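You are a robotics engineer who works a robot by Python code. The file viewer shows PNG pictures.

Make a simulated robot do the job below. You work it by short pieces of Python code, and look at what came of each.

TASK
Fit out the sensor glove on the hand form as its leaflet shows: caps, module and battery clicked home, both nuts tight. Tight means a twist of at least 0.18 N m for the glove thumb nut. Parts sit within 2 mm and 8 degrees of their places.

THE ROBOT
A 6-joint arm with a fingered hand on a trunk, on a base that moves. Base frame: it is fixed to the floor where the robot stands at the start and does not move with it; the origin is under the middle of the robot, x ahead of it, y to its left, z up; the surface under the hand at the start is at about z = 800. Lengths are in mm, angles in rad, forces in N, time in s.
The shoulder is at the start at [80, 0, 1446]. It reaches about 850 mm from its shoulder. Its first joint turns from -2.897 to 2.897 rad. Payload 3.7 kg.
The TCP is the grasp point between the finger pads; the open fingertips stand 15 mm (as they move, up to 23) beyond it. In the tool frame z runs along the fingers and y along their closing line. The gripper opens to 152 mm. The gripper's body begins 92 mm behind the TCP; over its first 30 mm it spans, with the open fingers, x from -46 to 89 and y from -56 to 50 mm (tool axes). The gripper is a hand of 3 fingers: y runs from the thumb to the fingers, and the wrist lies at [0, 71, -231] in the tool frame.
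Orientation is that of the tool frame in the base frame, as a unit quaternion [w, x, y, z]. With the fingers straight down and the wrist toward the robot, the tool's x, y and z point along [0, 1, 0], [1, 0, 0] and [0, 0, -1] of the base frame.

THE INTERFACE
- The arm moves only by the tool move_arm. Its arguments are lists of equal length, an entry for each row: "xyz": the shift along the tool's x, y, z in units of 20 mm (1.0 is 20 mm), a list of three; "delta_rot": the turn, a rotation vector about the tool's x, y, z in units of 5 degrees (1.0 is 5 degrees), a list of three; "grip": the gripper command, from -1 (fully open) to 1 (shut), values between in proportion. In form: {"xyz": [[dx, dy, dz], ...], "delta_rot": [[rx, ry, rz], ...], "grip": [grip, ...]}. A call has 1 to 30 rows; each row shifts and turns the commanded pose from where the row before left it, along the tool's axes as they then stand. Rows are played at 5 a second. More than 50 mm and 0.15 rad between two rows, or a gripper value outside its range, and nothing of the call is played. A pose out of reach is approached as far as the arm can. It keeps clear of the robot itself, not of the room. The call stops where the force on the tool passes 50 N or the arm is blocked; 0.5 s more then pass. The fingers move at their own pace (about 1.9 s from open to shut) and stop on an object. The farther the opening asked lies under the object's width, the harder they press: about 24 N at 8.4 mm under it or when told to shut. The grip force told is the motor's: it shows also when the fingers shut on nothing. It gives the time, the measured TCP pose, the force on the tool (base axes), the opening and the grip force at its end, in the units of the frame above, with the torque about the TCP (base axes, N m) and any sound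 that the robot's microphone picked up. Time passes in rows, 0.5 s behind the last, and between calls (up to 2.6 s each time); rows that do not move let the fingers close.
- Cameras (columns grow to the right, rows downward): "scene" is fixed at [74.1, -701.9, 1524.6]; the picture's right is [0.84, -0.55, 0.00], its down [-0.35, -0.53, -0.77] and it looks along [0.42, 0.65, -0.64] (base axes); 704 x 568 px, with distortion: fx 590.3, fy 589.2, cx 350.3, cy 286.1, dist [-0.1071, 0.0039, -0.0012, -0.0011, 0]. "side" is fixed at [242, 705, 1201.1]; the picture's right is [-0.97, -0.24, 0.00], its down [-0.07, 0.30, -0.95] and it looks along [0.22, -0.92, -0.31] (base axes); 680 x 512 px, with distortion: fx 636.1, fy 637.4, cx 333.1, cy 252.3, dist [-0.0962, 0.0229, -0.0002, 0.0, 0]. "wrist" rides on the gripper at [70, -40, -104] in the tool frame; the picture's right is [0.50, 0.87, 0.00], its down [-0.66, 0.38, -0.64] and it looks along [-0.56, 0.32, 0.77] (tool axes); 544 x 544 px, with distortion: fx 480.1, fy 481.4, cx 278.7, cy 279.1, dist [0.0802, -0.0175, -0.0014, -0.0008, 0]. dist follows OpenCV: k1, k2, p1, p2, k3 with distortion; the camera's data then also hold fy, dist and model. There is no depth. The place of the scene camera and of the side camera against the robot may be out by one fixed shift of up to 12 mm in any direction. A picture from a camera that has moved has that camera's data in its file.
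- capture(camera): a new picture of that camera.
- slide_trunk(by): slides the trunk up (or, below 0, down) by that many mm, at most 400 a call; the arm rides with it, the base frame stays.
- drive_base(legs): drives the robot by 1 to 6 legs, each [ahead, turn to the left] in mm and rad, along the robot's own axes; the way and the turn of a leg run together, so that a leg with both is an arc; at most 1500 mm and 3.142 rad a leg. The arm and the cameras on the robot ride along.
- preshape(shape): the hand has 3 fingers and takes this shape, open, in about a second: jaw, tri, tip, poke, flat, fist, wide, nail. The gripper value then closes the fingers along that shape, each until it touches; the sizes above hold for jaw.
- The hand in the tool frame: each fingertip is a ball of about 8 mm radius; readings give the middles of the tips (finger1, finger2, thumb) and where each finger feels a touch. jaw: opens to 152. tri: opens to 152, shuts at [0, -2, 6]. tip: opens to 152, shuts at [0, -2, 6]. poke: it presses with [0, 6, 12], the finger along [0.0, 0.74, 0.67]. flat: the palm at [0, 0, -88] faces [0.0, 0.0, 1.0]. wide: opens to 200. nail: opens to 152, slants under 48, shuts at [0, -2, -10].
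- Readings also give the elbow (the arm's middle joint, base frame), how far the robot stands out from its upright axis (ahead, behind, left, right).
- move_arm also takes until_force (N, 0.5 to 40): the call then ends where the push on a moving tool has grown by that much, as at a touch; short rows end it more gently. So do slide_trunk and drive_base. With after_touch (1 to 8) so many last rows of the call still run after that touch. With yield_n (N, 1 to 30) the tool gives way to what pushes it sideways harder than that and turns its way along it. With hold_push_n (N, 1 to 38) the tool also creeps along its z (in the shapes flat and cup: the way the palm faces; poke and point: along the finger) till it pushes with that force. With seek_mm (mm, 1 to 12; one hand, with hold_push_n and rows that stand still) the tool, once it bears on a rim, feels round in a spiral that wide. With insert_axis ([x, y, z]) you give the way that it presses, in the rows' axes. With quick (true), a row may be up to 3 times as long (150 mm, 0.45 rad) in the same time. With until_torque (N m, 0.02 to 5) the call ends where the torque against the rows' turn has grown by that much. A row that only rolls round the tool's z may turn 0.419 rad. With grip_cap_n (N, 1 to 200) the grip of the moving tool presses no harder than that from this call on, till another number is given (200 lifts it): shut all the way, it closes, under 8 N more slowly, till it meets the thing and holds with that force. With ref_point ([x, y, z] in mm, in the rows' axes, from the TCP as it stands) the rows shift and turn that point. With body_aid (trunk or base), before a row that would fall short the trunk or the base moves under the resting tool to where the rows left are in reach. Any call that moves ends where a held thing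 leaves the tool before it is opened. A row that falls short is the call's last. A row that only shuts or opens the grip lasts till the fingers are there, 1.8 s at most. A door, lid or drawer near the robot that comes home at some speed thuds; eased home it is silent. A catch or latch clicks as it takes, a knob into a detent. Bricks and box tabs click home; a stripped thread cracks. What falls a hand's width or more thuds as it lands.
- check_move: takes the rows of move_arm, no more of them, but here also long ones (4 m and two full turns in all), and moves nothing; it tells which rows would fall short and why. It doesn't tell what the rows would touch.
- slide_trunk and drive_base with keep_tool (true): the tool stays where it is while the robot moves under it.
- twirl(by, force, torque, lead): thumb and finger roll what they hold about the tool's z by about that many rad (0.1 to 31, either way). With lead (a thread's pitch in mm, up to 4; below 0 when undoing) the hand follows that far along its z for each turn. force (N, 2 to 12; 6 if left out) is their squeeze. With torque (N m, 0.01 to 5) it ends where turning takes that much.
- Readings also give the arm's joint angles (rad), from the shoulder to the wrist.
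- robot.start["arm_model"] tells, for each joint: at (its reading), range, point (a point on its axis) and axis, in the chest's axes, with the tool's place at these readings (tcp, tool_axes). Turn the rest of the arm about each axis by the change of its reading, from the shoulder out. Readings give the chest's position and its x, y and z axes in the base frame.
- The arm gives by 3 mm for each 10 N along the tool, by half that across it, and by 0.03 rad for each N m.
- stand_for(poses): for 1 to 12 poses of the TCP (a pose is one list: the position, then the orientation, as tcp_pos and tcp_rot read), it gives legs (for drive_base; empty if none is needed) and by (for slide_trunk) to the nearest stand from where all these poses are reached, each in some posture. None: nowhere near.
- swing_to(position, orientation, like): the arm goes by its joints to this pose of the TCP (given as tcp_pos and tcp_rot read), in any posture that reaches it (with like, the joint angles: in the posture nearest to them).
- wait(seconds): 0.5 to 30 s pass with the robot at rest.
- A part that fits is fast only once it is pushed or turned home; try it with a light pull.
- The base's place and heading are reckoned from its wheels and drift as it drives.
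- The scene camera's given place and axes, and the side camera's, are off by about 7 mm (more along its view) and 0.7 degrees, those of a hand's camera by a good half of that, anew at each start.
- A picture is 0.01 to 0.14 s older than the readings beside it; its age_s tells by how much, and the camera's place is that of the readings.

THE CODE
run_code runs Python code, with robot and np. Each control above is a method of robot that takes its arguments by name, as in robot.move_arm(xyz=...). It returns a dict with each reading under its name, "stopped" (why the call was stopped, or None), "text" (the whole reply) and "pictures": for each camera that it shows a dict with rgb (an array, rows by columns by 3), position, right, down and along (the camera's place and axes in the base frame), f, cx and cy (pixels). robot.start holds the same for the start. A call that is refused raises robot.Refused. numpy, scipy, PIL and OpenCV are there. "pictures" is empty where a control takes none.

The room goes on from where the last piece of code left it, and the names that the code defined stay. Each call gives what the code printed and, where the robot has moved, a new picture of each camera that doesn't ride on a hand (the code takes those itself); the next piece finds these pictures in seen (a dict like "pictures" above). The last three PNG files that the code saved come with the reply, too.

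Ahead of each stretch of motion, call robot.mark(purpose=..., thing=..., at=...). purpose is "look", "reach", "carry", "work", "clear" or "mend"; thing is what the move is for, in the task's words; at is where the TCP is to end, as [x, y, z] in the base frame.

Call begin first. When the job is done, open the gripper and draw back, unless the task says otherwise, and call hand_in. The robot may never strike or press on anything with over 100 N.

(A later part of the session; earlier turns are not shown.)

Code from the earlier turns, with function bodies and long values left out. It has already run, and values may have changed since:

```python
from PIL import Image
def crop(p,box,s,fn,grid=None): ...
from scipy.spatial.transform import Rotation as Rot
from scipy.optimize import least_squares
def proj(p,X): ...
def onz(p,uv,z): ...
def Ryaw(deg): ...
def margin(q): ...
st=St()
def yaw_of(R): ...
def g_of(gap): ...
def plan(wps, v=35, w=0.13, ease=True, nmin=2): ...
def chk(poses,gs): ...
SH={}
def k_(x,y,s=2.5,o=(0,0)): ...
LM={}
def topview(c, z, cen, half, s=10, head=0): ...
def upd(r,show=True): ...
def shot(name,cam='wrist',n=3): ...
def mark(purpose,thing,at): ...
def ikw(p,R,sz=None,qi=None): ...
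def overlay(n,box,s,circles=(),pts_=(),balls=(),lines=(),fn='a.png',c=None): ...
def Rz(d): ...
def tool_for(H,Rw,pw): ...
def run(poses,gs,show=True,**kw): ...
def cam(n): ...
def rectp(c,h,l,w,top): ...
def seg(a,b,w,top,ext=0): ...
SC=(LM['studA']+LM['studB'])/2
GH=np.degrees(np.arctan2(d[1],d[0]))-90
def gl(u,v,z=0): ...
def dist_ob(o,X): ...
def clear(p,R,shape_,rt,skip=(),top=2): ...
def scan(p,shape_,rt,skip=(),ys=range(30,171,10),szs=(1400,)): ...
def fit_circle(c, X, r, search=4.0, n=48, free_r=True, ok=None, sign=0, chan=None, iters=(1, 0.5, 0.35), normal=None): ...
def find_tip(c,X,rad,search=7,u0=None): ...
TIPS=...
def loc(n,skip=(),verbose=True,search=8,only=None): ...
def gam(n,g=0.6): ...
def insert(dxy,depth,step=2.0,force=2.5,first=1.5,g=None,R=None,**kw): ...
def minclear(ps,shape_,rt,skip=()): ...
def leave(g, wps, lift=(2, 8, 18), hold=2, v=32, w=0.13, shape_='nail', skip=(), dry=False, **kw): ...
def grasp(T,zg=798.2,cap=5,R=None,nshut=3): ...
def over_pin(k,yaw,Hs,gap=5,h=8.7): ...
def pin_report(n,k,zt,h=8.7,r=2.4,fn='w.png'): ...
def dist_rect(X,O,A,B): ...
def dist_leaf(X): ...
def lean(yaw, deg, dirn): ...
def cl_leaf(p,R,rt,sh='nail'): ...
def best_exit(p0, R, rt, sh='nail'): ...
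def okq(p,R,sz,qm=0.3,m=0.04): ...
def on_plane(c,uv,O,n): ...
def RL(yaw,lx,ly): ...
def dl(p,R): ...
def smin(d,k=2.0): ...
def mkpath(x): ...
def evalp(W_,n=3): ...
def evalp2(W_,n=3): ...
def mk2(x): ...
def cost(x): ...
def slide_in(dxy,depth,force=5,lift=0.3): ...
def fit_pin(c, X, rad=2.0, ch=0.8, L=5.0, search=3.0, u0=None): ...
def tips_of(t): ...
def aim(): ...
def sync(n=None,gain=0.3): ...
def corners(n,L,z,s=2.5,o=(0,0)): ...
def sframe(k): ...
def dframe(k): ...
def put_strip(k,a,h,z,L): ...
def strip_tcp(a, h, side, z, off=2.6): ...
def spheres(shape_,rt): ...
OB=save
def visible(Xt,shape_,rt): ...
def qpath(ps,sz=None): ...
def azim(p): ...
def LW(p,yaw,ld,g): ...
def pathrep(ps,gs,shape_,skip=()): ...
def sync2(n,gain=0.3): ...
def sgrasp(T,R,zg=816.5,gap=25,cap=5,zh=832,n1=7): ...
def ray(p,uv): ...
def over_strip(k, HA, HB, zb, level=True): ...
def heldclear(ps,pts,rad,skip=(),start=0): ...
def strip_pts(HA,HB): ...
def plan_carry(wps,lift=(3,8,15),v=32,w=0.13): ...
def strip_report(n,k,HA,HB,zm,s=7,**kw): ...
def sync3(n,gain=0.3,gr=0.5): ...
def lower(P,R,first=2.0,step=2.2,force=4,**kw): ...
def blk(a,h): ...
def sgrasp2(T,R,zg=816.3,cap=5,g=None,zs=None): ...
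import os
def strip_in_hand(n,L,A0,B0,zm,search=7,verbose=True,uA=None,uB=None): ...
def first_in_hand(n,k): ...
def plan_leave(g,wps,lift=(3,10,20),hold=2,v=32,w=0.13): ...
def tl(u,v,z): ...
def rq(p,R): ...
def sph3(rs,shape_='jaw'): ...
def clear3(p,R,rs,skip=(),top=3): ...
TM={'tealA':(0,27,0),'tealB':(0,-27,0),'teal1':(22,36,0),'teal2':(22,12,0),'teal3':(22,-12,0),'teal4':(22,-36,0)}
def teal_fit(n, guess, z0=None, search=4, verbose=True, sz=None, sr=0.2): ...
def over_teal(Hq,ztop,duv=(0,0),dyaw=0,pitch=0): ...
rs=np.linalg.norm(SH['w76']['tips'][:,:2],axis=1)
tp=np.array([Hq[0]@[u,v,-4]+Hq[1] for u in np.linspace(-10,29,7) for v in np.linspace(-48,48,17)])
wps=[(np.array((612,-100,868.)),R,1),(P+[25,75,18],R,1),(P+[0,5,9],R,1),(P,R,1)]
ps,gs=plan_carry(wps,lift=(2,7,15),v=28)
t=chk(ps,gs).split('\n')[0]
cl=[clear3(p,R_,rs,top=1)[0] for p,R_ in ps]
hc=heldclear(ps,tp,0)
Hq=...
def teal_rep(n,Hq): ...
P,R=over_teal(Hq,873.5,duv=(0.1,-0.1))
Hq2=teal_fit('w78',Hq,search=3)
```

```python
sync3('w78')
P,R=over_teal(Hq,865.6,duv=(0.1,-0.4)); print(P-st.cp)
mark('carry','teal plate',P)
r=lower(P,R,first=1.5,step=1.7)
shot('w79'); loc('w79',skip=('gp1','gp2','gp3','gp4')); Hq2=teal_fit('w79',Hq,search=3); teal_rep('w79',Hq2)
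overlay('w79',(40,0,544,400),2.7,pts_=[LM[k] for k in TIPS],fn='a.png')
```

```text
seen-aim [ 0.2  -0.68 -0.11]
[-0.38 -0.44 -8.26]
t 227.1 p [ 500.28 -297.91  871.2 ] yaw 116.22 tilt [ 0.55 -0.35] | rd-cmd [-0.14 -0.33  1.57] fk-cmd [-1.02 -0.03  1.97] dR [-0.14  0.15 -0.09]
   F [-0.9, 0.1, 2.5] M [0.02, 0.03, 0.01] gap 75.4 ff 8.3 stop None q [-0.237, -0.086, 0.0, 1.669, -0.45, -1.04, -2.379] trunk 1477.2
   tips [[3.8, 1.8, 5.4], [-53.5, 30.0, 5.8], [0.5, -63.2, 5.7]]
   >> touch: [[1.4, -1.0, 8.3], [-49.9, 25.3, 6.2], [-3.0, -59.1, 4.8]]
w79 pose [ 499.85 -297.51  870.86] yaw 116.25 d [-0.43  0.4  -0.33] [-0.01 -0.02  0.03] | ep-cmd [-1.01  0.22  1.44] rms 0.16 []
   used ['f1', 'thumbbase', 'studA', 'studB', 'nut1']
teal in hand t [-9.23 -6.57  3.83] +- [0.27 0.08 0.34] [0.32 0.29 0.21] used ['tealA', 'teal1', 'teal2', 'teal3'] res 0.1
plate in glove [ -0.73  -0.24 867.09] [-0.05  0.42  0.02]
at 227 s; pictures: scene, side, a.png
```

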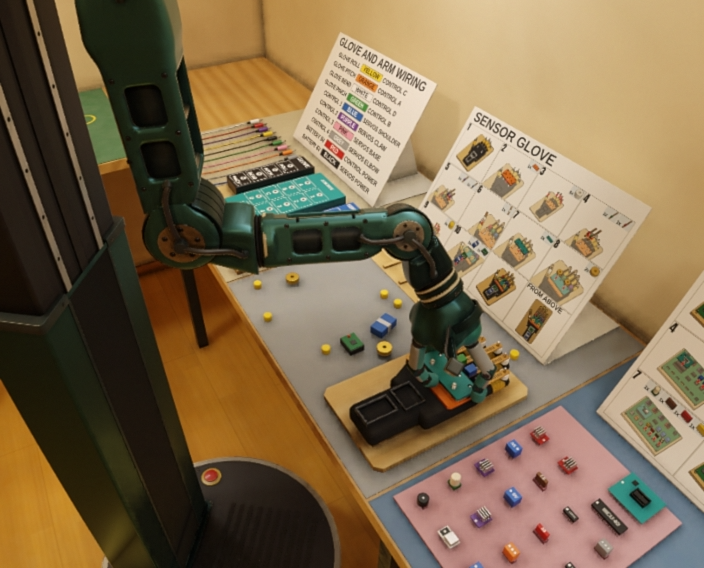

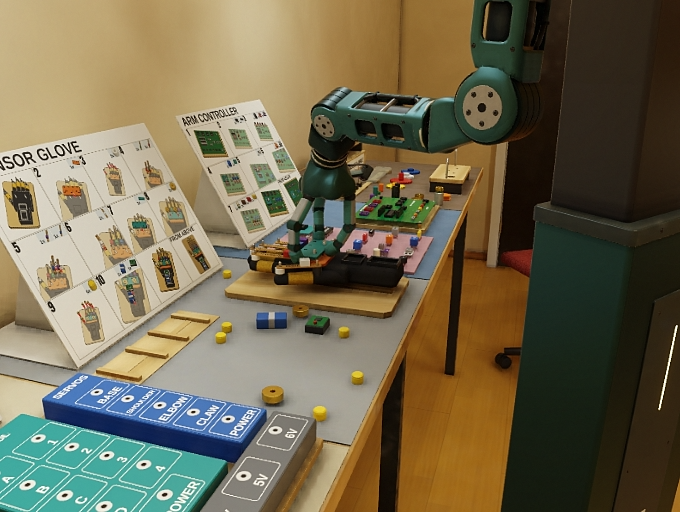

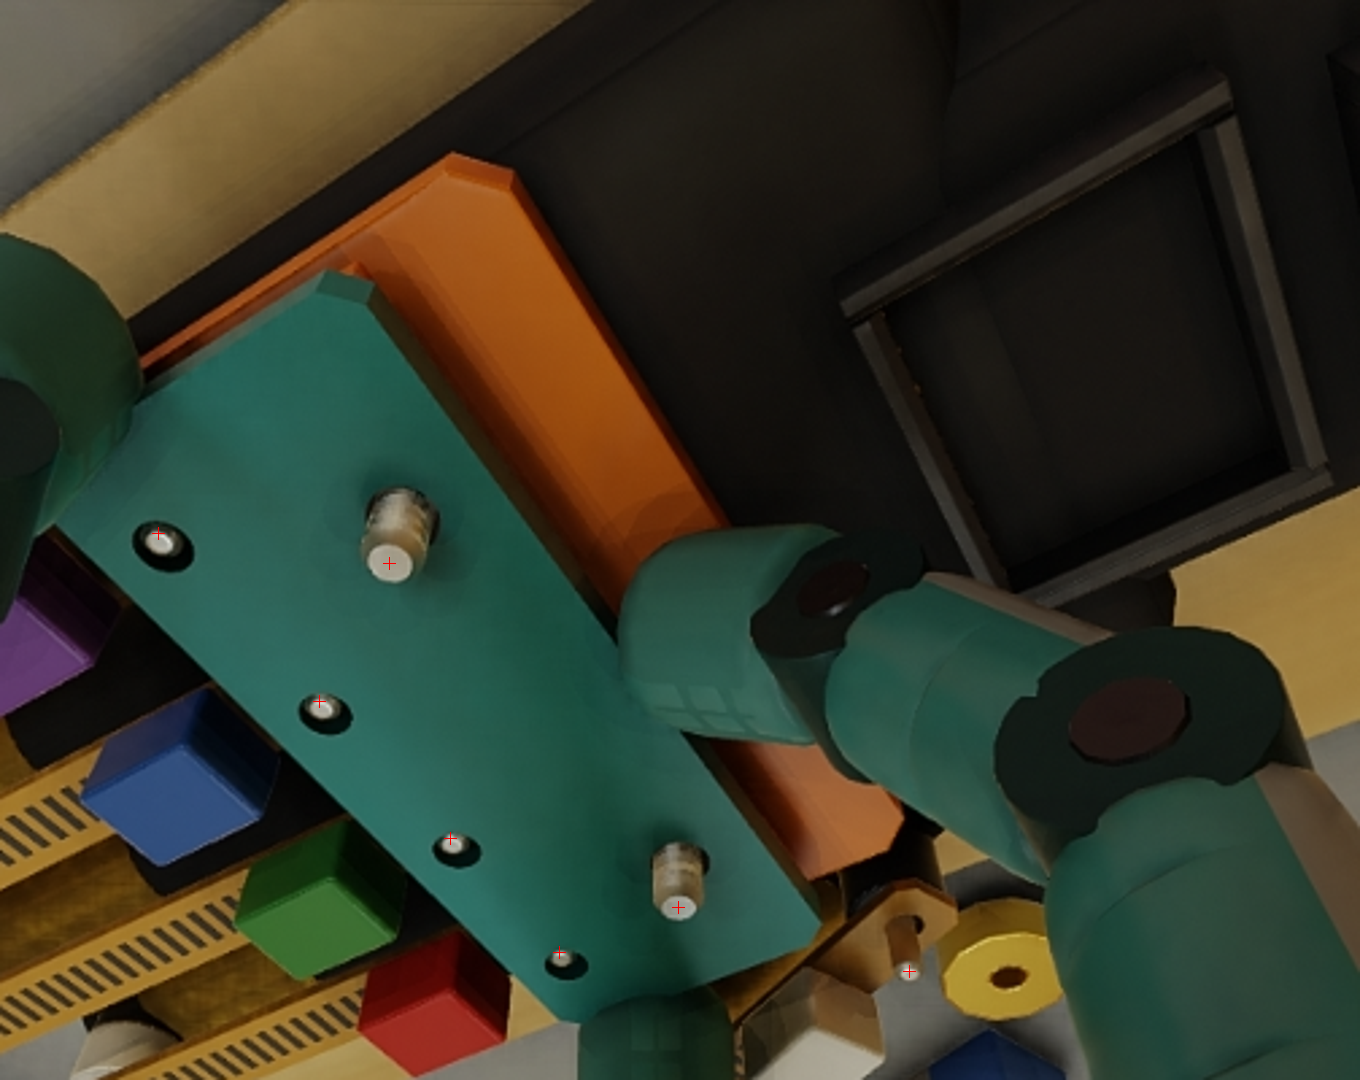

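```python
a=crop(gam('w77',0.5),(340,0,544,220),3.8,'x.png'); b=crop(gam('w79',0.5),(340,10,544,240),3.8,'x.png'); os.remove('x.png')
im=Image.new('RGB',(1560,880)); im.paste(a,(0,0)); im.paste(b,(780,0)); im.save('a.png')
for n in ('w77','w79'):
    SH['_g']=gam(n,0.5); c=dict(cam(n)); c['rgb']=SH['_g']['rgb'] if isinstance(SH['_g'],dict) else SH['_g']; del SH['_g']
    topview(c,858,gl(-65,0)[:2],(30,30),s=13,head=GH).save('b.png' if n=='w77' else 'c.png')
```

```text
at 227 s; pictures: a.png, b.png, c.png
```

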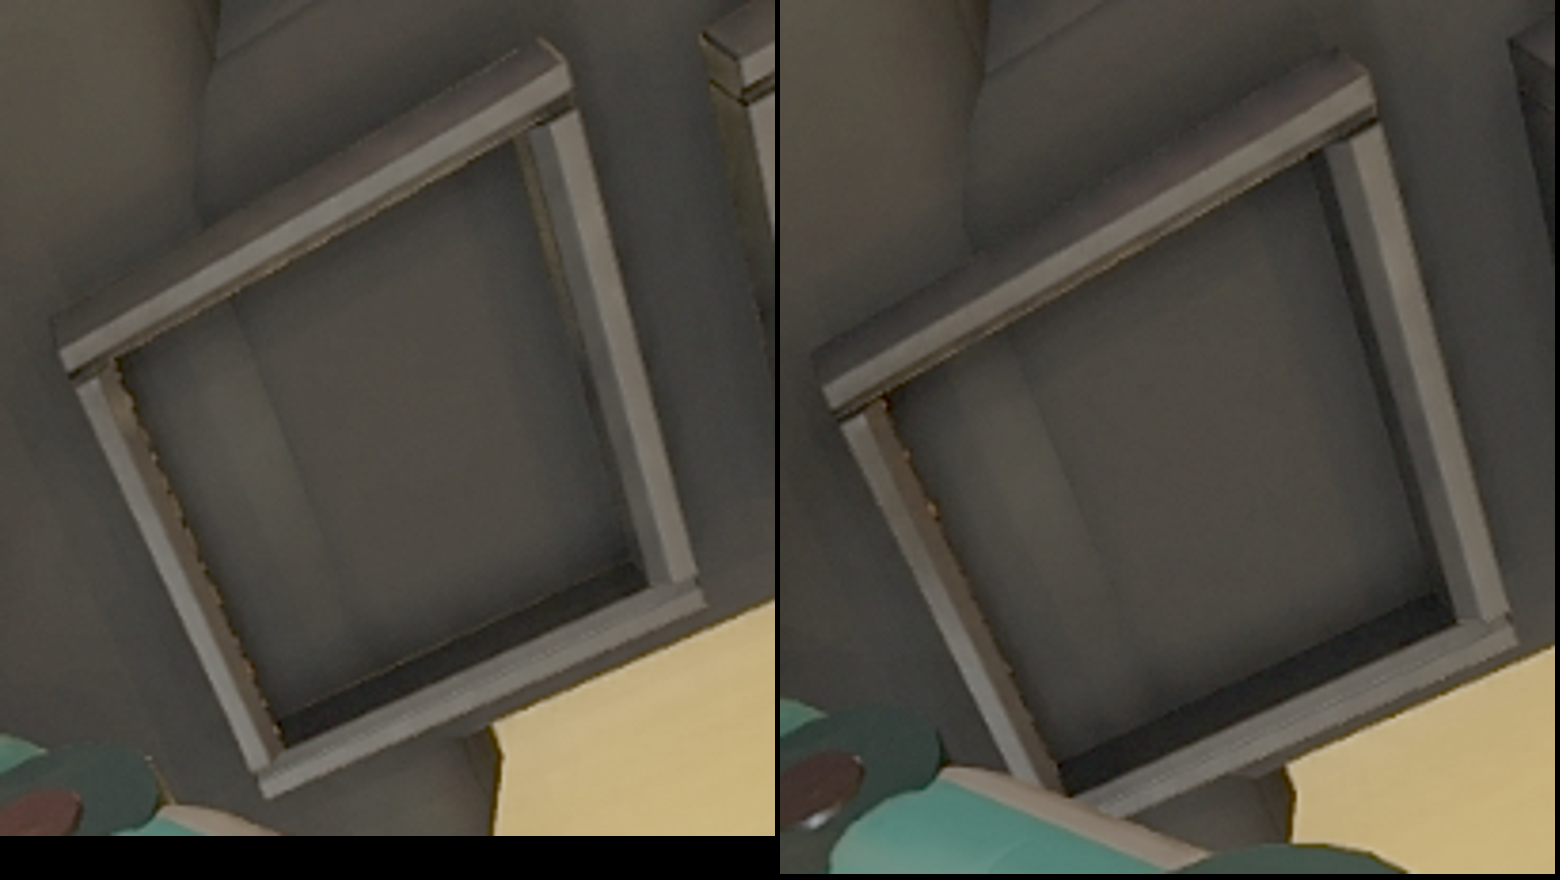

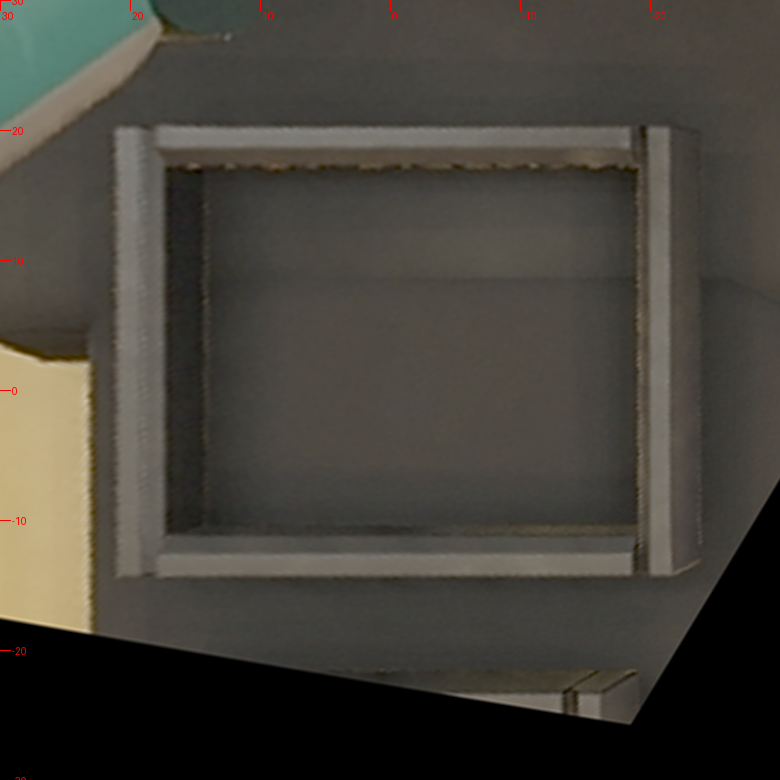

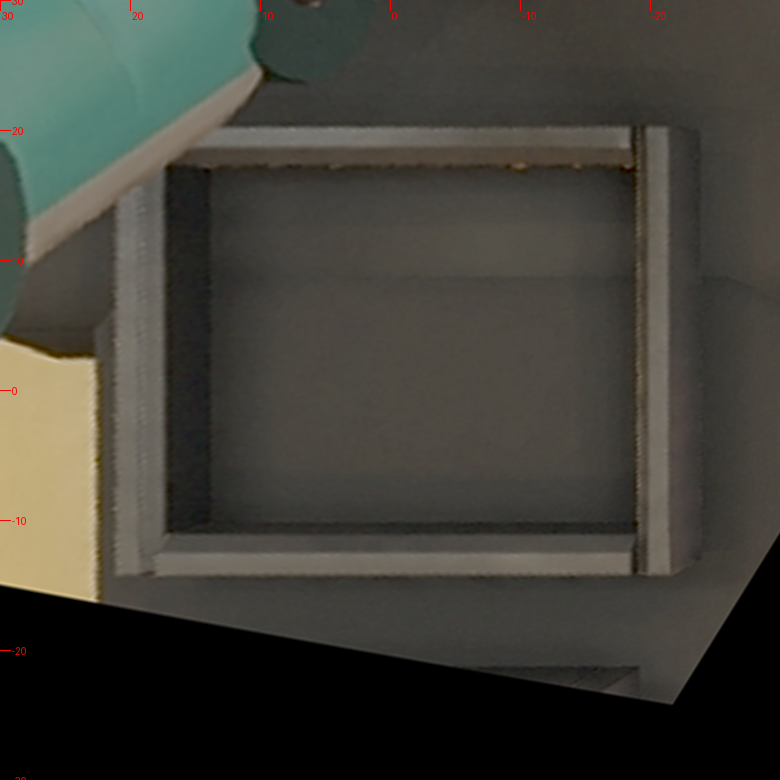

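```python
sync3('w79')
p0,R0=st.cp.copy(),st.cR.copy()
piv=p0+R0@(0.5*(SH['w79']['tips'][1]+SH['w79']['tips'][2])); ax=Rz(GH)@[0,1,0]
def pitched(deg,dz,du):
    Q=Rot.from_rotvec(ax*np.radians(deg)).as_matrix(); return piv+Q@(p0-piv)+[0,0,dz]+Rz(GH)@[du,0,0],Q@R0
ps=[pitched(1.5,-0.2,0.2),pitched(4,-1.1,0.4),pitched(6,-2.0,0.4),pitched(7,-2.4,0.4)]
for rs_ in ((5,62,63),(30,64,64),(40,66,66),(67.5,67.5,67.5)): print(rs_,clear3(*ps[-1],rs_,top=5))
mark('carry','teal plate',ps[-1][0])
r=run(ps,[1]*4,until_force=6)
if r['stopped'] is None and 'touch in row' not in r['text']:
    mark('clear','teal plate',ps[-1][0])
    r=run([ps[-1]]*2,[g_of(119)]*2)
shot('w80'); loc('w80',skip=('gp1','gp2','gp3','gp4'))
ep,eR=SH['w80']['ep'],SH['w80']['eR']
Hq2=teal_fit('w80',(eR.T@Rz(GH),eR.T@(gl(0,0,861.5)-ep)),search=4); teal_rep('w80',Hq2)
overlay('w80',(0,0,544,544),2,pts_=[LM[k] for k in TIPS],fn='a.png')
```

```text
seen-aim [-0.82  0.06  1.4 ]
(5, 62, 63) [(-2.0, 'orange'), (0.3, 'palm'), (2.8, 'b_white'), (4.2, 's_purple'), (4.8, 's_red')]
(30, 64, 64) [(-1.3, 'orange'), (0.7, 'palm'), (1.2, 'pk1'), (2.8, 'b_white'), (3.8, 's_white')]
(40, 66, 66) [(0.3, 'orange'), (1.7, 'palm'), (2.1, 'pk1'), (2.4, 'b_white'), (2.7, 's_white')]
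(67.5, 67.5, 67.5) [(1.5, 'orange'), (1.9, 's_white'), (2.4, 'b_white'), (2.5, 'palm'), (5.2, 'pk1')]
t 228.4 p [ 502.03 -298.61  871.89] yaw 116.20 tilt [1.09 6.12] | rd-cmd [ 0.27 -1.04  0.54] fk-cmd [ 0.32 -0.9   0.72] dR [ 0.04 -0.43  0.11]
   F [-0.4, 0.3, 3.2] M [-0.07, -0.13, -0.01] gap 75.8 ff 8.5 stop None q [-0.272, -0.009, 0.0, 1.599, -0.482, -1.155, -2.4] trunk 1477.2
   tips [[3.4, 3.4, 4.3], [-53.5, 30.0, 5.8], [0.5, -63.2, 5.7]]
   >> touch: [[0.0, -1.2, 4.4], [-49.4, 24.8, 6.0], [-2.9, -57.7, 4.3]]
t 230.5 p [ 502.04 -298.73  870.52] yaw 115.71 tilt [1.17 6.36] | rd-cmd [ 0.47 -1.34 -0.86] fk-cmd [ 0.13 -0.85 -0.62] dR [ 0.07 -0.18 -0.36]
   F [1.7, -2.4, 0.9] M [-0.01, -0.04, -0.17] gap 128.2 ff 0.0 stop None q [-0.271, -0.007, 0.0, 1.593, -0.482, -1.155, -2.396] trunk 1477.0
   tips [[59.3, 33.3, 5.8], [-66.6, 38.6, 7.4], [0.0, -69.4, 6.0]]
   >> mean force: [-0.13, -1.25, 1.25]
   >> touch: [-, [-70.7, 46.2, 9.2], -]
w80 pose [ 501.81 -299.12  869.9 ] yaw 115.74 d [-0.23 -0.39 -0.62] [-0.02 -0.1   0.03] | ep-cmd [ 0.07 -1.48 -1.35] rms 0.21 []
   used ['f1', 'thumbbase', 'studA', 'studB', 'nut1']
Traceback (most recent call last):
  File "code139", line 15, in <module>
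    Hq2=teal_fit('w80',(eR.T@Rz(GH),eR.T@(gl(0,0,861.5)-ep)),search=4); teal_rep('w80',Hq2)
  File "code128", line 22, in teal_fit
    r=least_squares(f,np.zeros(6),method='lm'); R,t=g(r.x)
  File "code128", line 21, in f
    R,t=g(x); return np.r_[(proj(c,X@R.T+t)-U).ravel()/0.2,x[2]/(sz or 5),x[3:5]/50/sr]
                                   ~^~~~
ValueError: matmul: Input operand 1 has a mismatch in its core dimension 0, with gufunc signature (n?,k),(k,m?)->(n?,m?) (size 3 is different from 0)
at 231 s; pictures: scene, side
```

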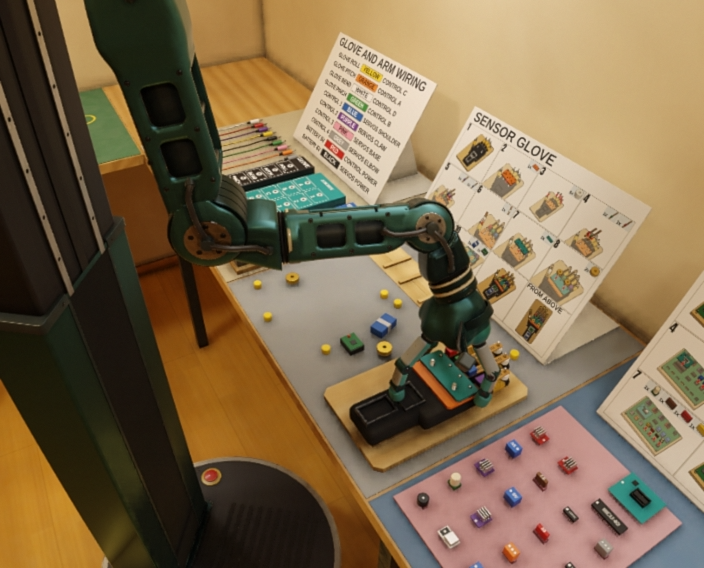

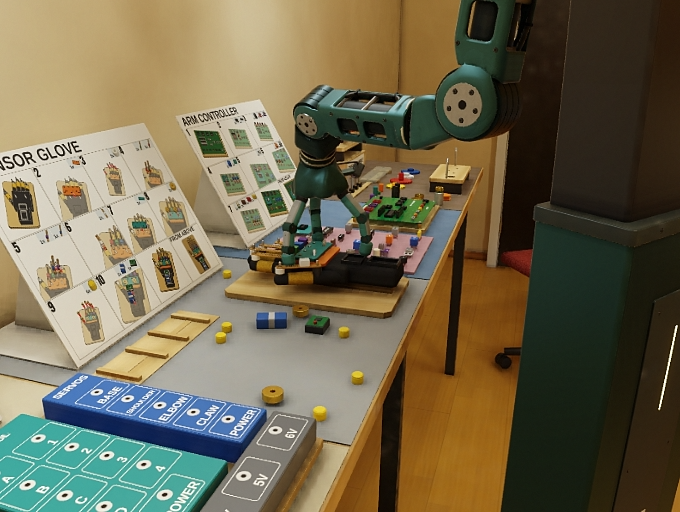

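```python
overlay('w80',(0,0,544,544),2,pts_=[LM[k] for k in TIPS],fn='a.png')
shot('d13','side'); crop(SH['d13'],(235,205,385,300),8,'b.png')
shot('s13','scene'); crop(SH['s13'],(380,310,530,430),8,'c.png')
X=ep+eR@np.array([-70.7,46.2,9.2]); print(X,Rz(-GH)@(X-np.r_[SC[:2],0]))
```

```text
[ 544.02 -226.45  857.47] [ 27.62  74.51 857.47]
at 234 s; pictures: a.png, b.png, c.png
```

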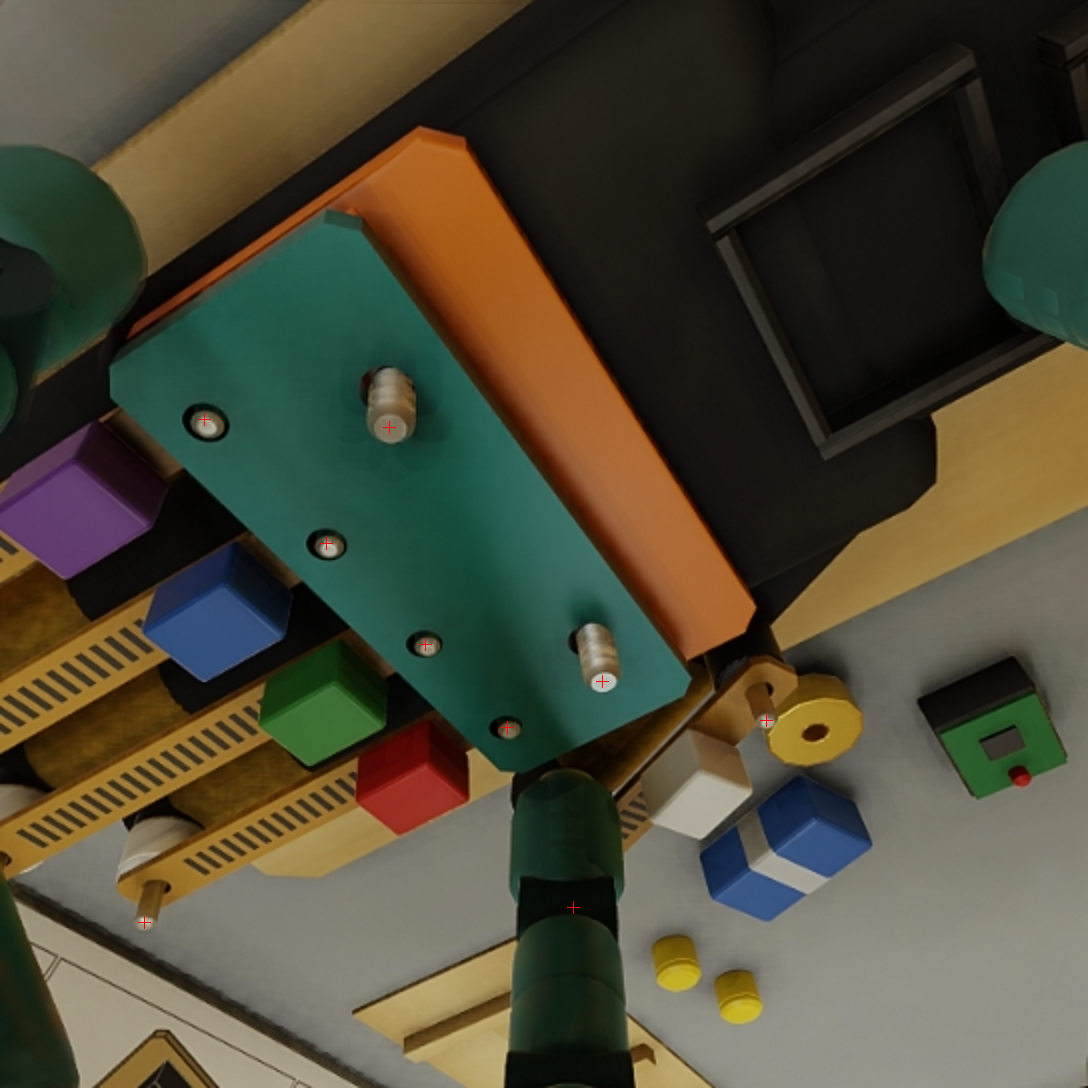

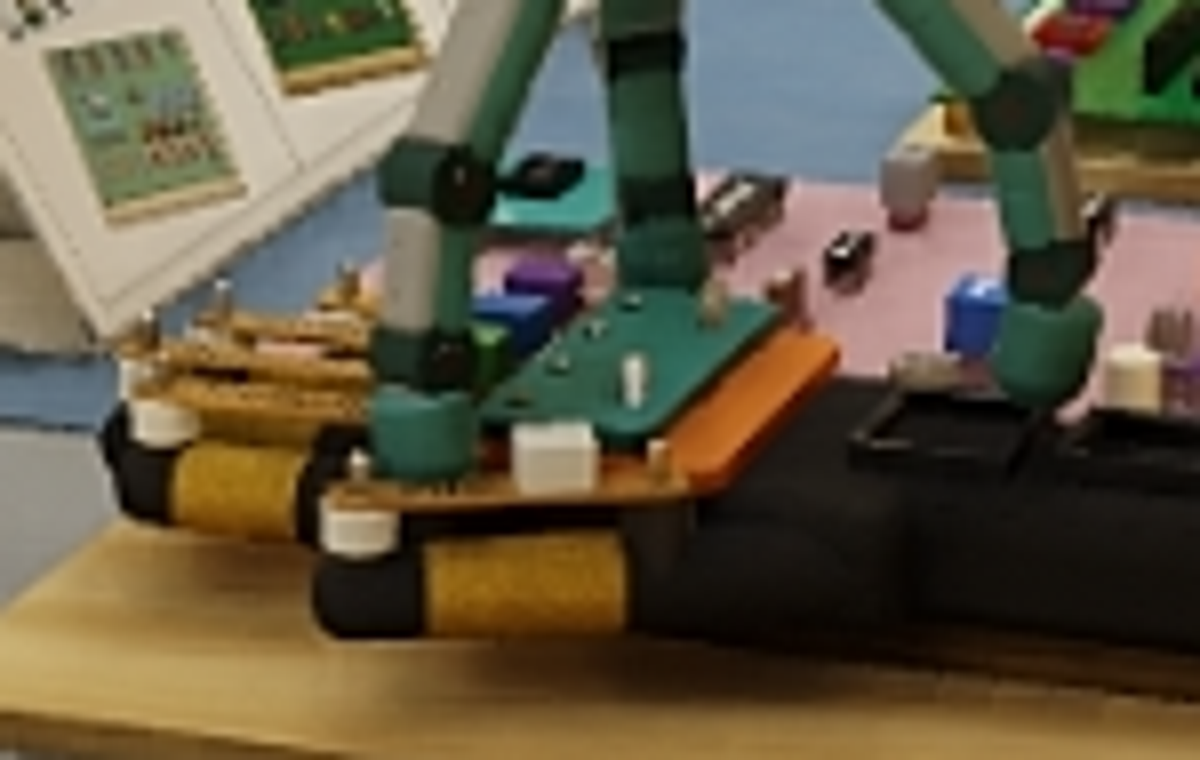

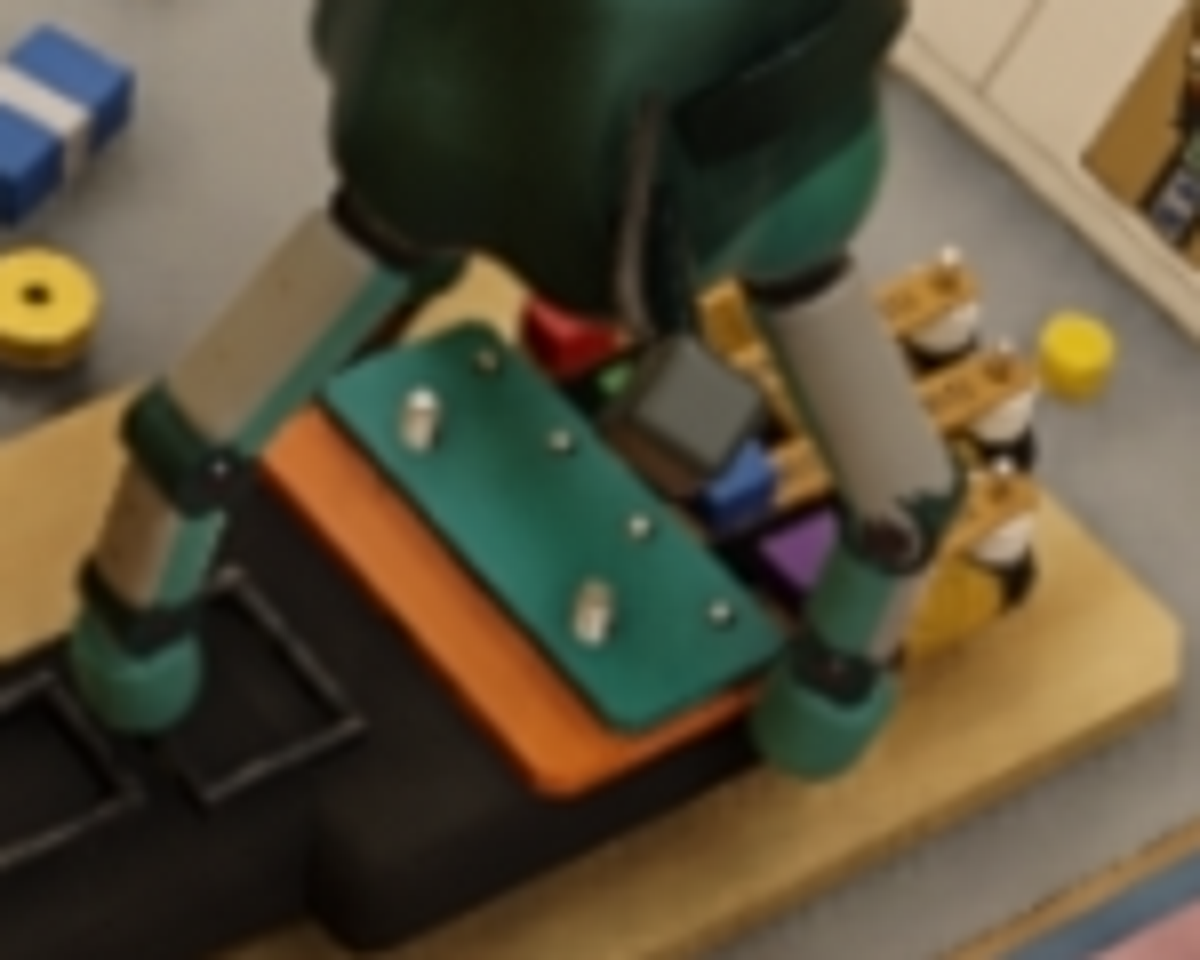

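```python
shot('w81'); loc('w81',skip=('gp1','gp2','gp3','gp4'))
ep,eR=SH['w81']['ep'],SH['w81']['eR']
crop(gam('w81',0.7),(40,90,400,420),3.5,'a.png')
c=cam('w81')
for k,u in {'rear right':(362,228),'rear left':(688,678),'left front':(512,772),'right front':(110,368),'rr2':(326,224),'rl2':(686,694),'lf2':(498,766),'rf2':(110,398)}.items():
    print(k,[ (z,np.round(Rz(-GH)@(onz(c,np.array(u)/2-0.25,z)-np.r_[SC[:2],0]),1)[:2].tolist()) for z in (861.5,863,865,867)])
```

```text
w81 pose [ 501.89 -299.58  869.87] yaw 115.65 d [-0.15 -0.85 -0.65] [-0.   -0.14 -0.07] | ep-cmd [ 0.15 -1.94 -1.39] rms 0.12 []
   used ['f1', 'thumbbase', 'studA', 'studB', 'nut1']
rear right [(861.5, [-9.0, -45.3]), (863, [-9.4, -45.6]), (865, [-9.9, -46.1]), (867, [-10.4, -46.6])]
rear left [(861.5, [-7.9, 46.3]), (863, [-8.3, 44.8]), (865, [-8.8, 42.8]), (867, [-9.3, 40.7])]
left front [(861.5, [29.6, 48.1]), (863, [28.8, 46.5]), (865, [27.6, 44.5]), (867, [26.4, 42.4])]
right front [(861.5, [28.0, -48.1]), (863, [27.2, -48.4]), (865, [26.1, -48.8]), (867, [24.9, -49.2])]
rr2 [(861.5, [-5.8, -47.9]), (863, [-6.2, -48.2]), (865, [-6.8, -48.6]), (867, [-7.4, -49.0])]
rl2 [(861.5, [-5.9, 49.6]), (863, [-6.3, 48.1]), (865, [-6.8, 46.0]), (867, [-7.4, 43.9])]
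lf2 [(861.5, [30.8, 45.1]), (863, [29.9, 43.6]), (865, [28.7, 41.6]), (867, [27.5, 39.6])]
rf2 [(861.5, [31.2, -45.1]), (863, [30.3, -45.5]), (865, [29.1, -46.0]), (867, [27.9, -46.4])]
at 236 s; pictures: a.png
```

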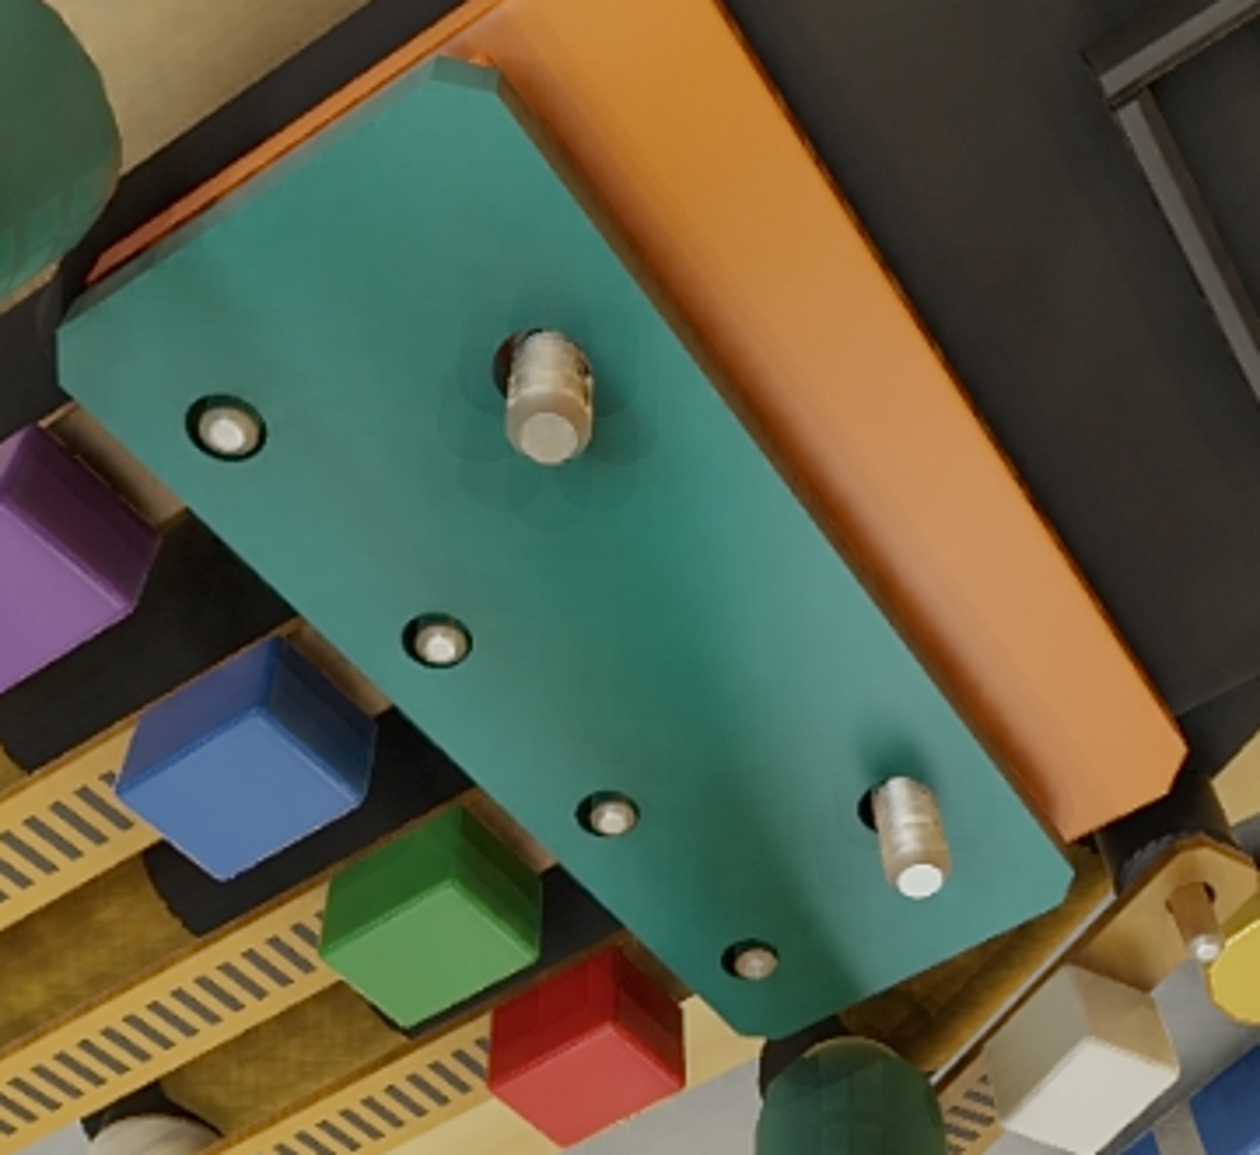

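```python
r=upd(robot.wait(seconds=0.5))
obs={'teal4':(226,428),'teal3':(437,640),'teal2':(608,815),'teal1':(750,961)}
cor={(-10,-45):(497,97),(-7,-48):(432,78),(26,-48):(58,331),(29,-45):(60,386),(-10,45):(1073,874),(-7,48):(1063,905),(29,45):(735,1030),(26,48):(767,1039)}
X=np.array([TM[k] for k in obs]+[(*k,0) for k in cor],float); U=np.array([k_(*u,3.5,(40,90)) for u in list(obs.values())+list(cor.values())])
c=cam('w81')
def f(x): return (proj(c,X@(Rz(GH)@Rot.from_rotvec(x[3:]/50).as_matrix()).T+gl(x[0],x[1],x[2]))-U).ravel()
rr=least_squares(f,[0,0,862,0,0,0],loss='soft_l1',f_scale=0.5); print(rr.x[:3],np.degrees(rr.x[3:]/50),rr.fun.round(1))
```

```text
t 238.8 p [ 502.27 -299.3   870.78] yaw 115.72 tilt [1.2  6.25] | rd-cmd [ 0.56 -1.74 -0.76] fk-cmd [ 0.51 -1.59 -0.19] dR [ 0.1  -0.29 -0.37]
   F [1.2, -4.5, 1.8] M [-0.04, -0.05, -0.22] gap 127.8 ff 0.0 stop None q [-0.271, -0.005, 0.0, 1.592, -0.485, -1.157, -2.393] trunk 1477.0
   tips [[59.3, 33.3, 5.8], [-67.8, 39.7, 5.6], [-0.3, -67.8, 6.0]]
   >> mean force: [0.69, -3.75, -0.53]
   >> touch: [-, [-71.6, 47.4, 7.9], -]
[  0.75  -0.25 863.84] [-0.2   0.5  -0.22] [ 0.2  0.2 -0.1  0.3 -0.3 -0.3 -0.5 -0.6  0.1 -0.3  0.   0.9 -0.1 -0.  -0.2 -0.6  0.2  0.1 -0.9 -0.1  0.9  1.5  3.1 -0.1]
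at 239 s; pictures: scene, side
```

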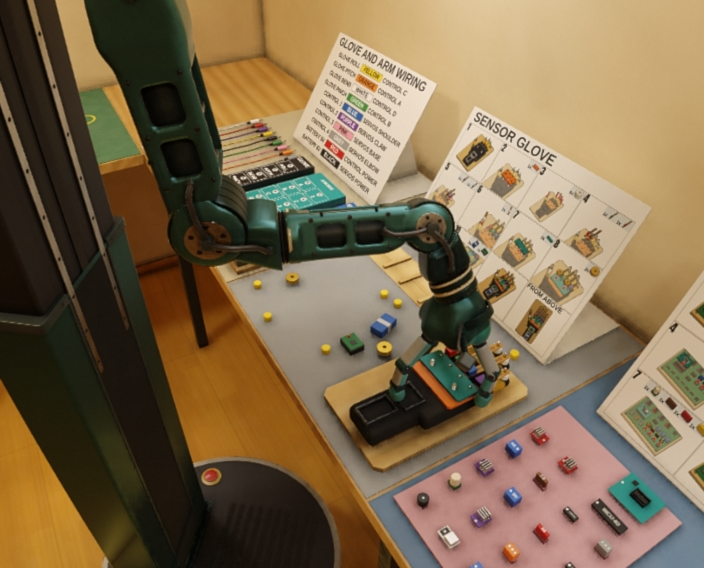

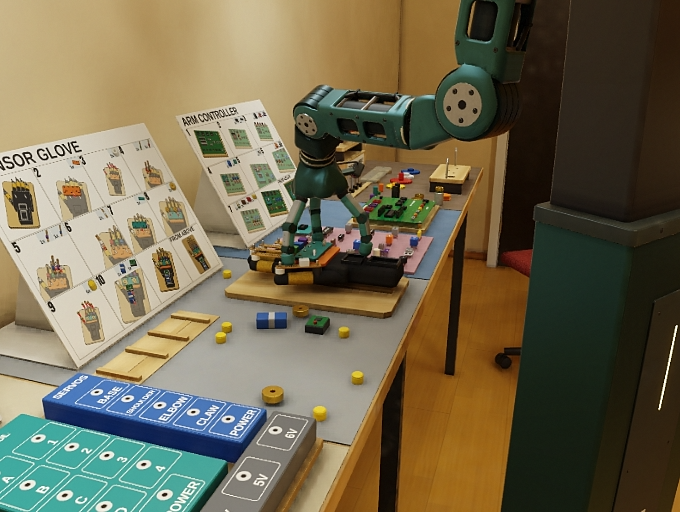

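```python
c=cam('w81')
for k,u in (('f1',(160,888)),('thumbbase',(759,688))):
    print(k,[(z,np.round(onz(c,np.array(u)/2-0.25,z)-LM[k],1)[:2].tolist()) for z in (857,858,859,860)])
for k in ('gp1','gp2','gp3','gp4'): TIPS.pop(k,None)
OB['teal']=rectp(np.r_[SC[:2],0],GH,(-9.5,29.5),(-48,48),863.8)
for y in range(60,141,10):
    print(y,clear(np.r_[LM['nut1'][:2],816.5],Ryaw(y),'jaw',27,skip=('nut1',),top=2),'A',clear(np.r_[LM['studA'][:2],880.5],Ryaw(y),'jaw',23,skip=('studA',),top=3),'B',clear(np.r_[LM['studB'][:2],880.5],Ryaw(y),'jaw',23,skip=('studB',),top=2))
```

```text
f1 [(857, [1.7, 1.8]), (858, [0.5, 1.0]), (859, [-0.7, 0.1]), (860, [-2.0, -0.7])]
thumbbase [(857, [-0.2, 1.4]), (858, [-0.5, 0.3]), (859, [-0.7, -0.8]), (860, [-1.0, -1.9])]
60 [(-4.7, 'board'), (-1.9, 'mod')] A [(0.7, 'teal'), (1.8, 'gp1'), (3.2, 'b_red')] B [(0.7, 'teal'), (3.4, 'b_purple')]
70 [(-6.5, 'board'), (-5.1, 'mod')] A [(0.2, 'gp1'), (0.7, 'teal'), (3.7, 'b_red')] B [(0.7, 'teal'), (2.7, 'gp3')]
80 [(-7.5, 'board'), (-5.5, 'mod')] A [(-0.0, 'gp1'), (0.7, 'teal'), (4.8, 'b_red')] B [(0.6, 'gp3'), (0.7, 'teal')]
90 [(-7.7, 'board'), (-3.4, 'mod')] A [(0.5, 'gp1'), (0.7, 'teal'), (6.3, 'b_red')] B [(0.0, 'gp3'), (0.7, 'teal')]
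100 [(-7.0, 'board'), (-3.4, 'b_white')] A [(0.7, 'teal'), (2.4, 'gp1'), (7.0, 'orange')] B [(0.4, 'gp3'), (0.7, 'teal')]
110 [(-6.4, 'batt'), (-5.4, 'board')] A [(0.7, 'teal'), (5.2, 'gp1'), (6.2, 'gp2')] B [(0.7, 'teal'), (2.3, 'gp3')]
120 [(-8.5, 'batt'), (-4.5, 'board')] A [(0.7, 'teal'), (3.1, 'gp2'), (6.3, 'b_white')] B [(0.7, 'teal'), (5.2, 'gp3')]
130 [(-8.5, 'batt'), (-3.1, 'board')] A [(0.7, 'teal'), (0.8, 'gp2'), (3.5, 'b_white')] B [(0.7, 'teal'), (3.1, 'gp4')]
140 [(-4.7, 'batt'), (0.3, 'board')] A [(0.0, 'gp2'), (0.7, 'teal'), (1.3, 'b_white')] B [(0.7, 'teal'), (0.9, 'gp4')]
at 239 s; pictures: none, as the robot has not moved
```

```python
print(OB['board'],OB['batt'],OB['mod'])
for y in list(range(25,56,5))+list(range(145,166,5)):
    p=np.r_[LM['nut1'][:2],816.0]
    print(y,clear(p,Ryaw(y),'jaw',25,skip=('nut1',),top=4),[round(margin(ikw(p+[0,0,dz],Ryaw(y))[0]),2) for dz in (0,20,40,70)])
ims=[topview(cam(n),812,LM['nut1'][:2],(55,55),s=5) for n in ('w81','w67','w60')]
im=Image.new('RGB',(1650,550))
for i,x in enumerate(ims): im.paste(x,(i*550,0))
im.save('a.png')
```

```text
('p', array([[ 368.6, -197. ],
       [ 381.5, -187. ],
       [ 642.7, -202. ],
       [ 651.7, -213.7],
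       [ 641.7, -359. ],
       [ 633.3, -368. ],
       [ 368. , -353. ],
       [ 358.6, -343. ]]), 0, 812) ('p', array([[ 520.5, -135.2],
       [ 513.3, -111.9],
       [ 554.4,  -98.5],
       [ 562. , -121.6]]), 0, 816) ('p', array([[ 455.7, -106.2],
       [ 482.3, -107. ],
       [ 481. , -140.5],
       [ 454.3, -140.5]]), 0, 813)
25 [(-1.3, 'batt'), (3.3, 'board'), (4.7, 'sptt'), (6.1, 'thumb')] [np.float64(0.08), np.float64(-0.0), np.float64(-0.08), np.float64(-0.2)]
30 [(1.4, 'batt'), (2.6, 'board'), (7.9, 'sptt'), (8.1, 'thumb')] [np.float64(0.1), np.float64(0.02), np.float64(-0.06), np.float64(-0.17)]
35 [(0.5, 'board'), (4.3, 'batt'), (10.5, 'thumb'), (11.8, 'sptt')] [np.float64(0.12), np.float64(0.04), np.float64(-0.03), np.float64(-0.14)]
40 [(-1.4, 'board'), (7.2, 'batt'), (9.1, 'mod'), (13.6, 'thumb')] [np.float64(0.15), np.float64(0.07), np.float64(-0.0), np.float64(-0.11)]
45 [(-2.9, 'board'), (6.3, 'mod'), (10.2, 'batt'), (17.2, 'thumb')] [np.float64(0.18), np.float64(0.1), np.float64(0.03), np.float64(-0.07)]
50 [(-4.1, 'board'), (3.6, 'mod'), (13.1, 'batt'), (21.2, 'thumb')] [np.float64(0.21), np.float64(0.13), np.float64(0.06), np.float64(-0.04)]
55 [(-4.8, 'board'), (1.1, 'mod'), (15.7, 'batt'), (19.0, 'thumb')] [np.float64(0.24), np.float64(0.17), np.float64(0.1), np.float64(0.0)]
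145 [(-1.3, 'batt'), (3.3, 'board'), (4.7, 'sptt'), (6.1, 'thumb')] [np.float64(0.68), np.float64(0.63), np.float64(0.59), np.float64(0.53)]
150 [(1.4, 'batt'), (2.6, 'board'), (7.9, 'sptt'), (8.1, 'thumb')] [np.float64(0.54), np.float64(0.5), np.float64(0.46), np.float64(0.41)]
155 [(0.5, 'board'), (4.3, 'batt'), (10.5, 'thumb'), (11.8, 'sptt')] [np.float64(0.39), np.float64(0.35), np.float64(0.32), np.float64(0.28)]
160 [(-1.4, 'board'), (7.2, 'batt'), (9.1, 'mod'), (13.6, 'thumb')] [np.float64(0.22), np.float64(0.19), np.float64(0.17), np.float64(0.15)]
165 [(-2.9, 'board'), (6.3, 'mod'), (10.2, 'batt'), (17.2, 'thumb')] [np.float64(0.04), np.float64(0.03), np.float64(0.02), np.float64(0.0)]
at 239 s; pictures: a.png
```

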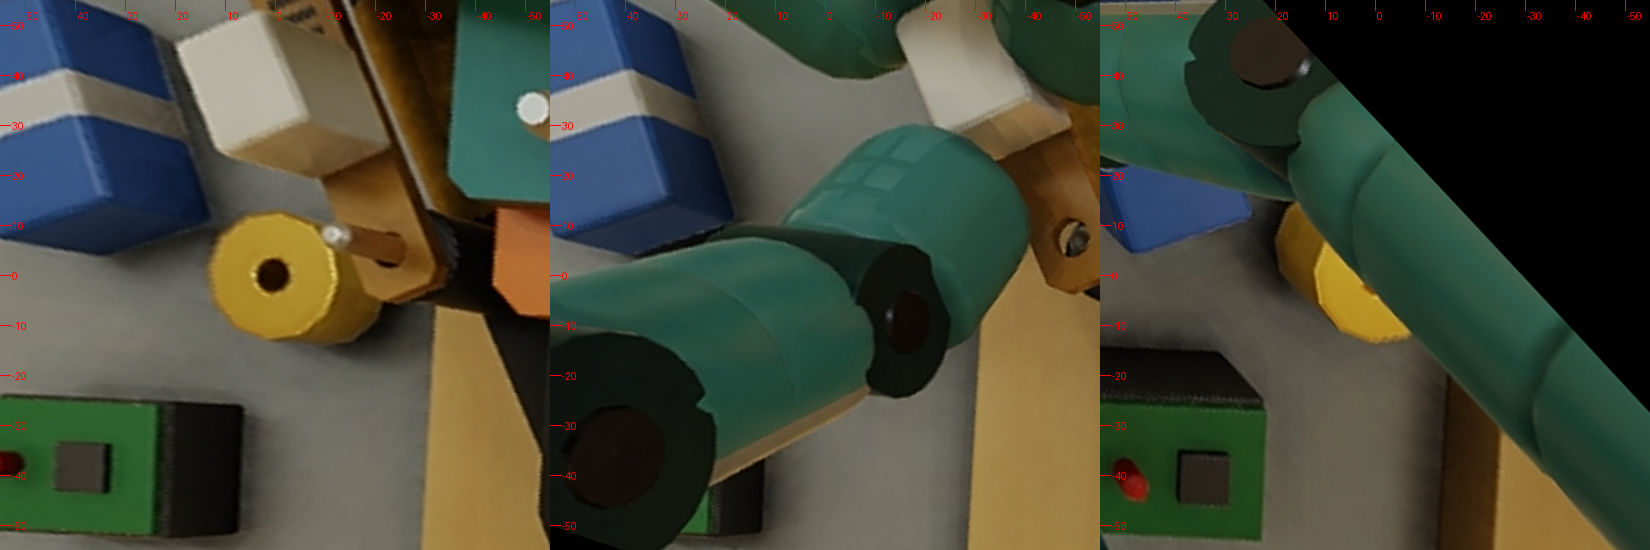

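```python
SH['w81']['ep']=SH['w81']['ep']; sync(None); print(st.cp)
p0,R0,g0=st.cp.copy(),st.cR.copy(),st.g
dv=-Rz(GH+60)@[1,0,0]
pre=[(p0+dv*5,R0),(p0+dv*10+[0,0,1],R0),(p0+dv*11+[0,0,7],R0),(p0+dv*10+[0,0,18],R0),(p0+dv*6+[0,0,30],R0)]
Tn=np.r_[LM['nut1'][:2],846]; Rn=Ryaw(151.5); g=g_of(33)
st.cp=pre[-1][0]
ps,gs=plan([(np.array((500,-250,910.)),lean(128,2,0),g),(np.array((505,-175,897.)),Ryaw(147),g),(Tn+[0,0,20],Rn,g),(Tn,Rn,g)],v=24); st.cp=p0
gs=np.r_[[g0]*4,[g]*(len(ps)+1)]; ps=pre+ps
rt=np.maximum(24.5,84-8*np.maximum(0,np.arange(len(ps))-4))
print([clear(p,R,'jaw',r_,top=1)[0] for (p,R),r_ in zip(ps,rt)]); t=chk(ps,gs).split('\n')[0]; print(len(ps),t)
pd=[(np.r_[Tn[:2],816],Rn)]; print(chk(ps+pd,np.r_[gs,g]).split('\n')[0])
```

```text
[ 501.89 -297.62  870.84]
[(-4.4, 's_white'), (-1.5, 's_white'), (2.9, 's_white'), (7.7, 'b_white'), (18.0, 'b_white'), (18.1, 'b_white'), (21.4, 'b_purple'), (25.8, 'b_blue'), (25.0, 'studA'), (23.0, 'b_white'), (22.0, 'b_white'), (29.8, 'b_white'), (25.0, 'pin_thumbtip'), (18.0, 'sptt'), (15.6, 'thumb')]
15 every row is in reach
every row is in reach
at 242 s; pictures: scene, side
```

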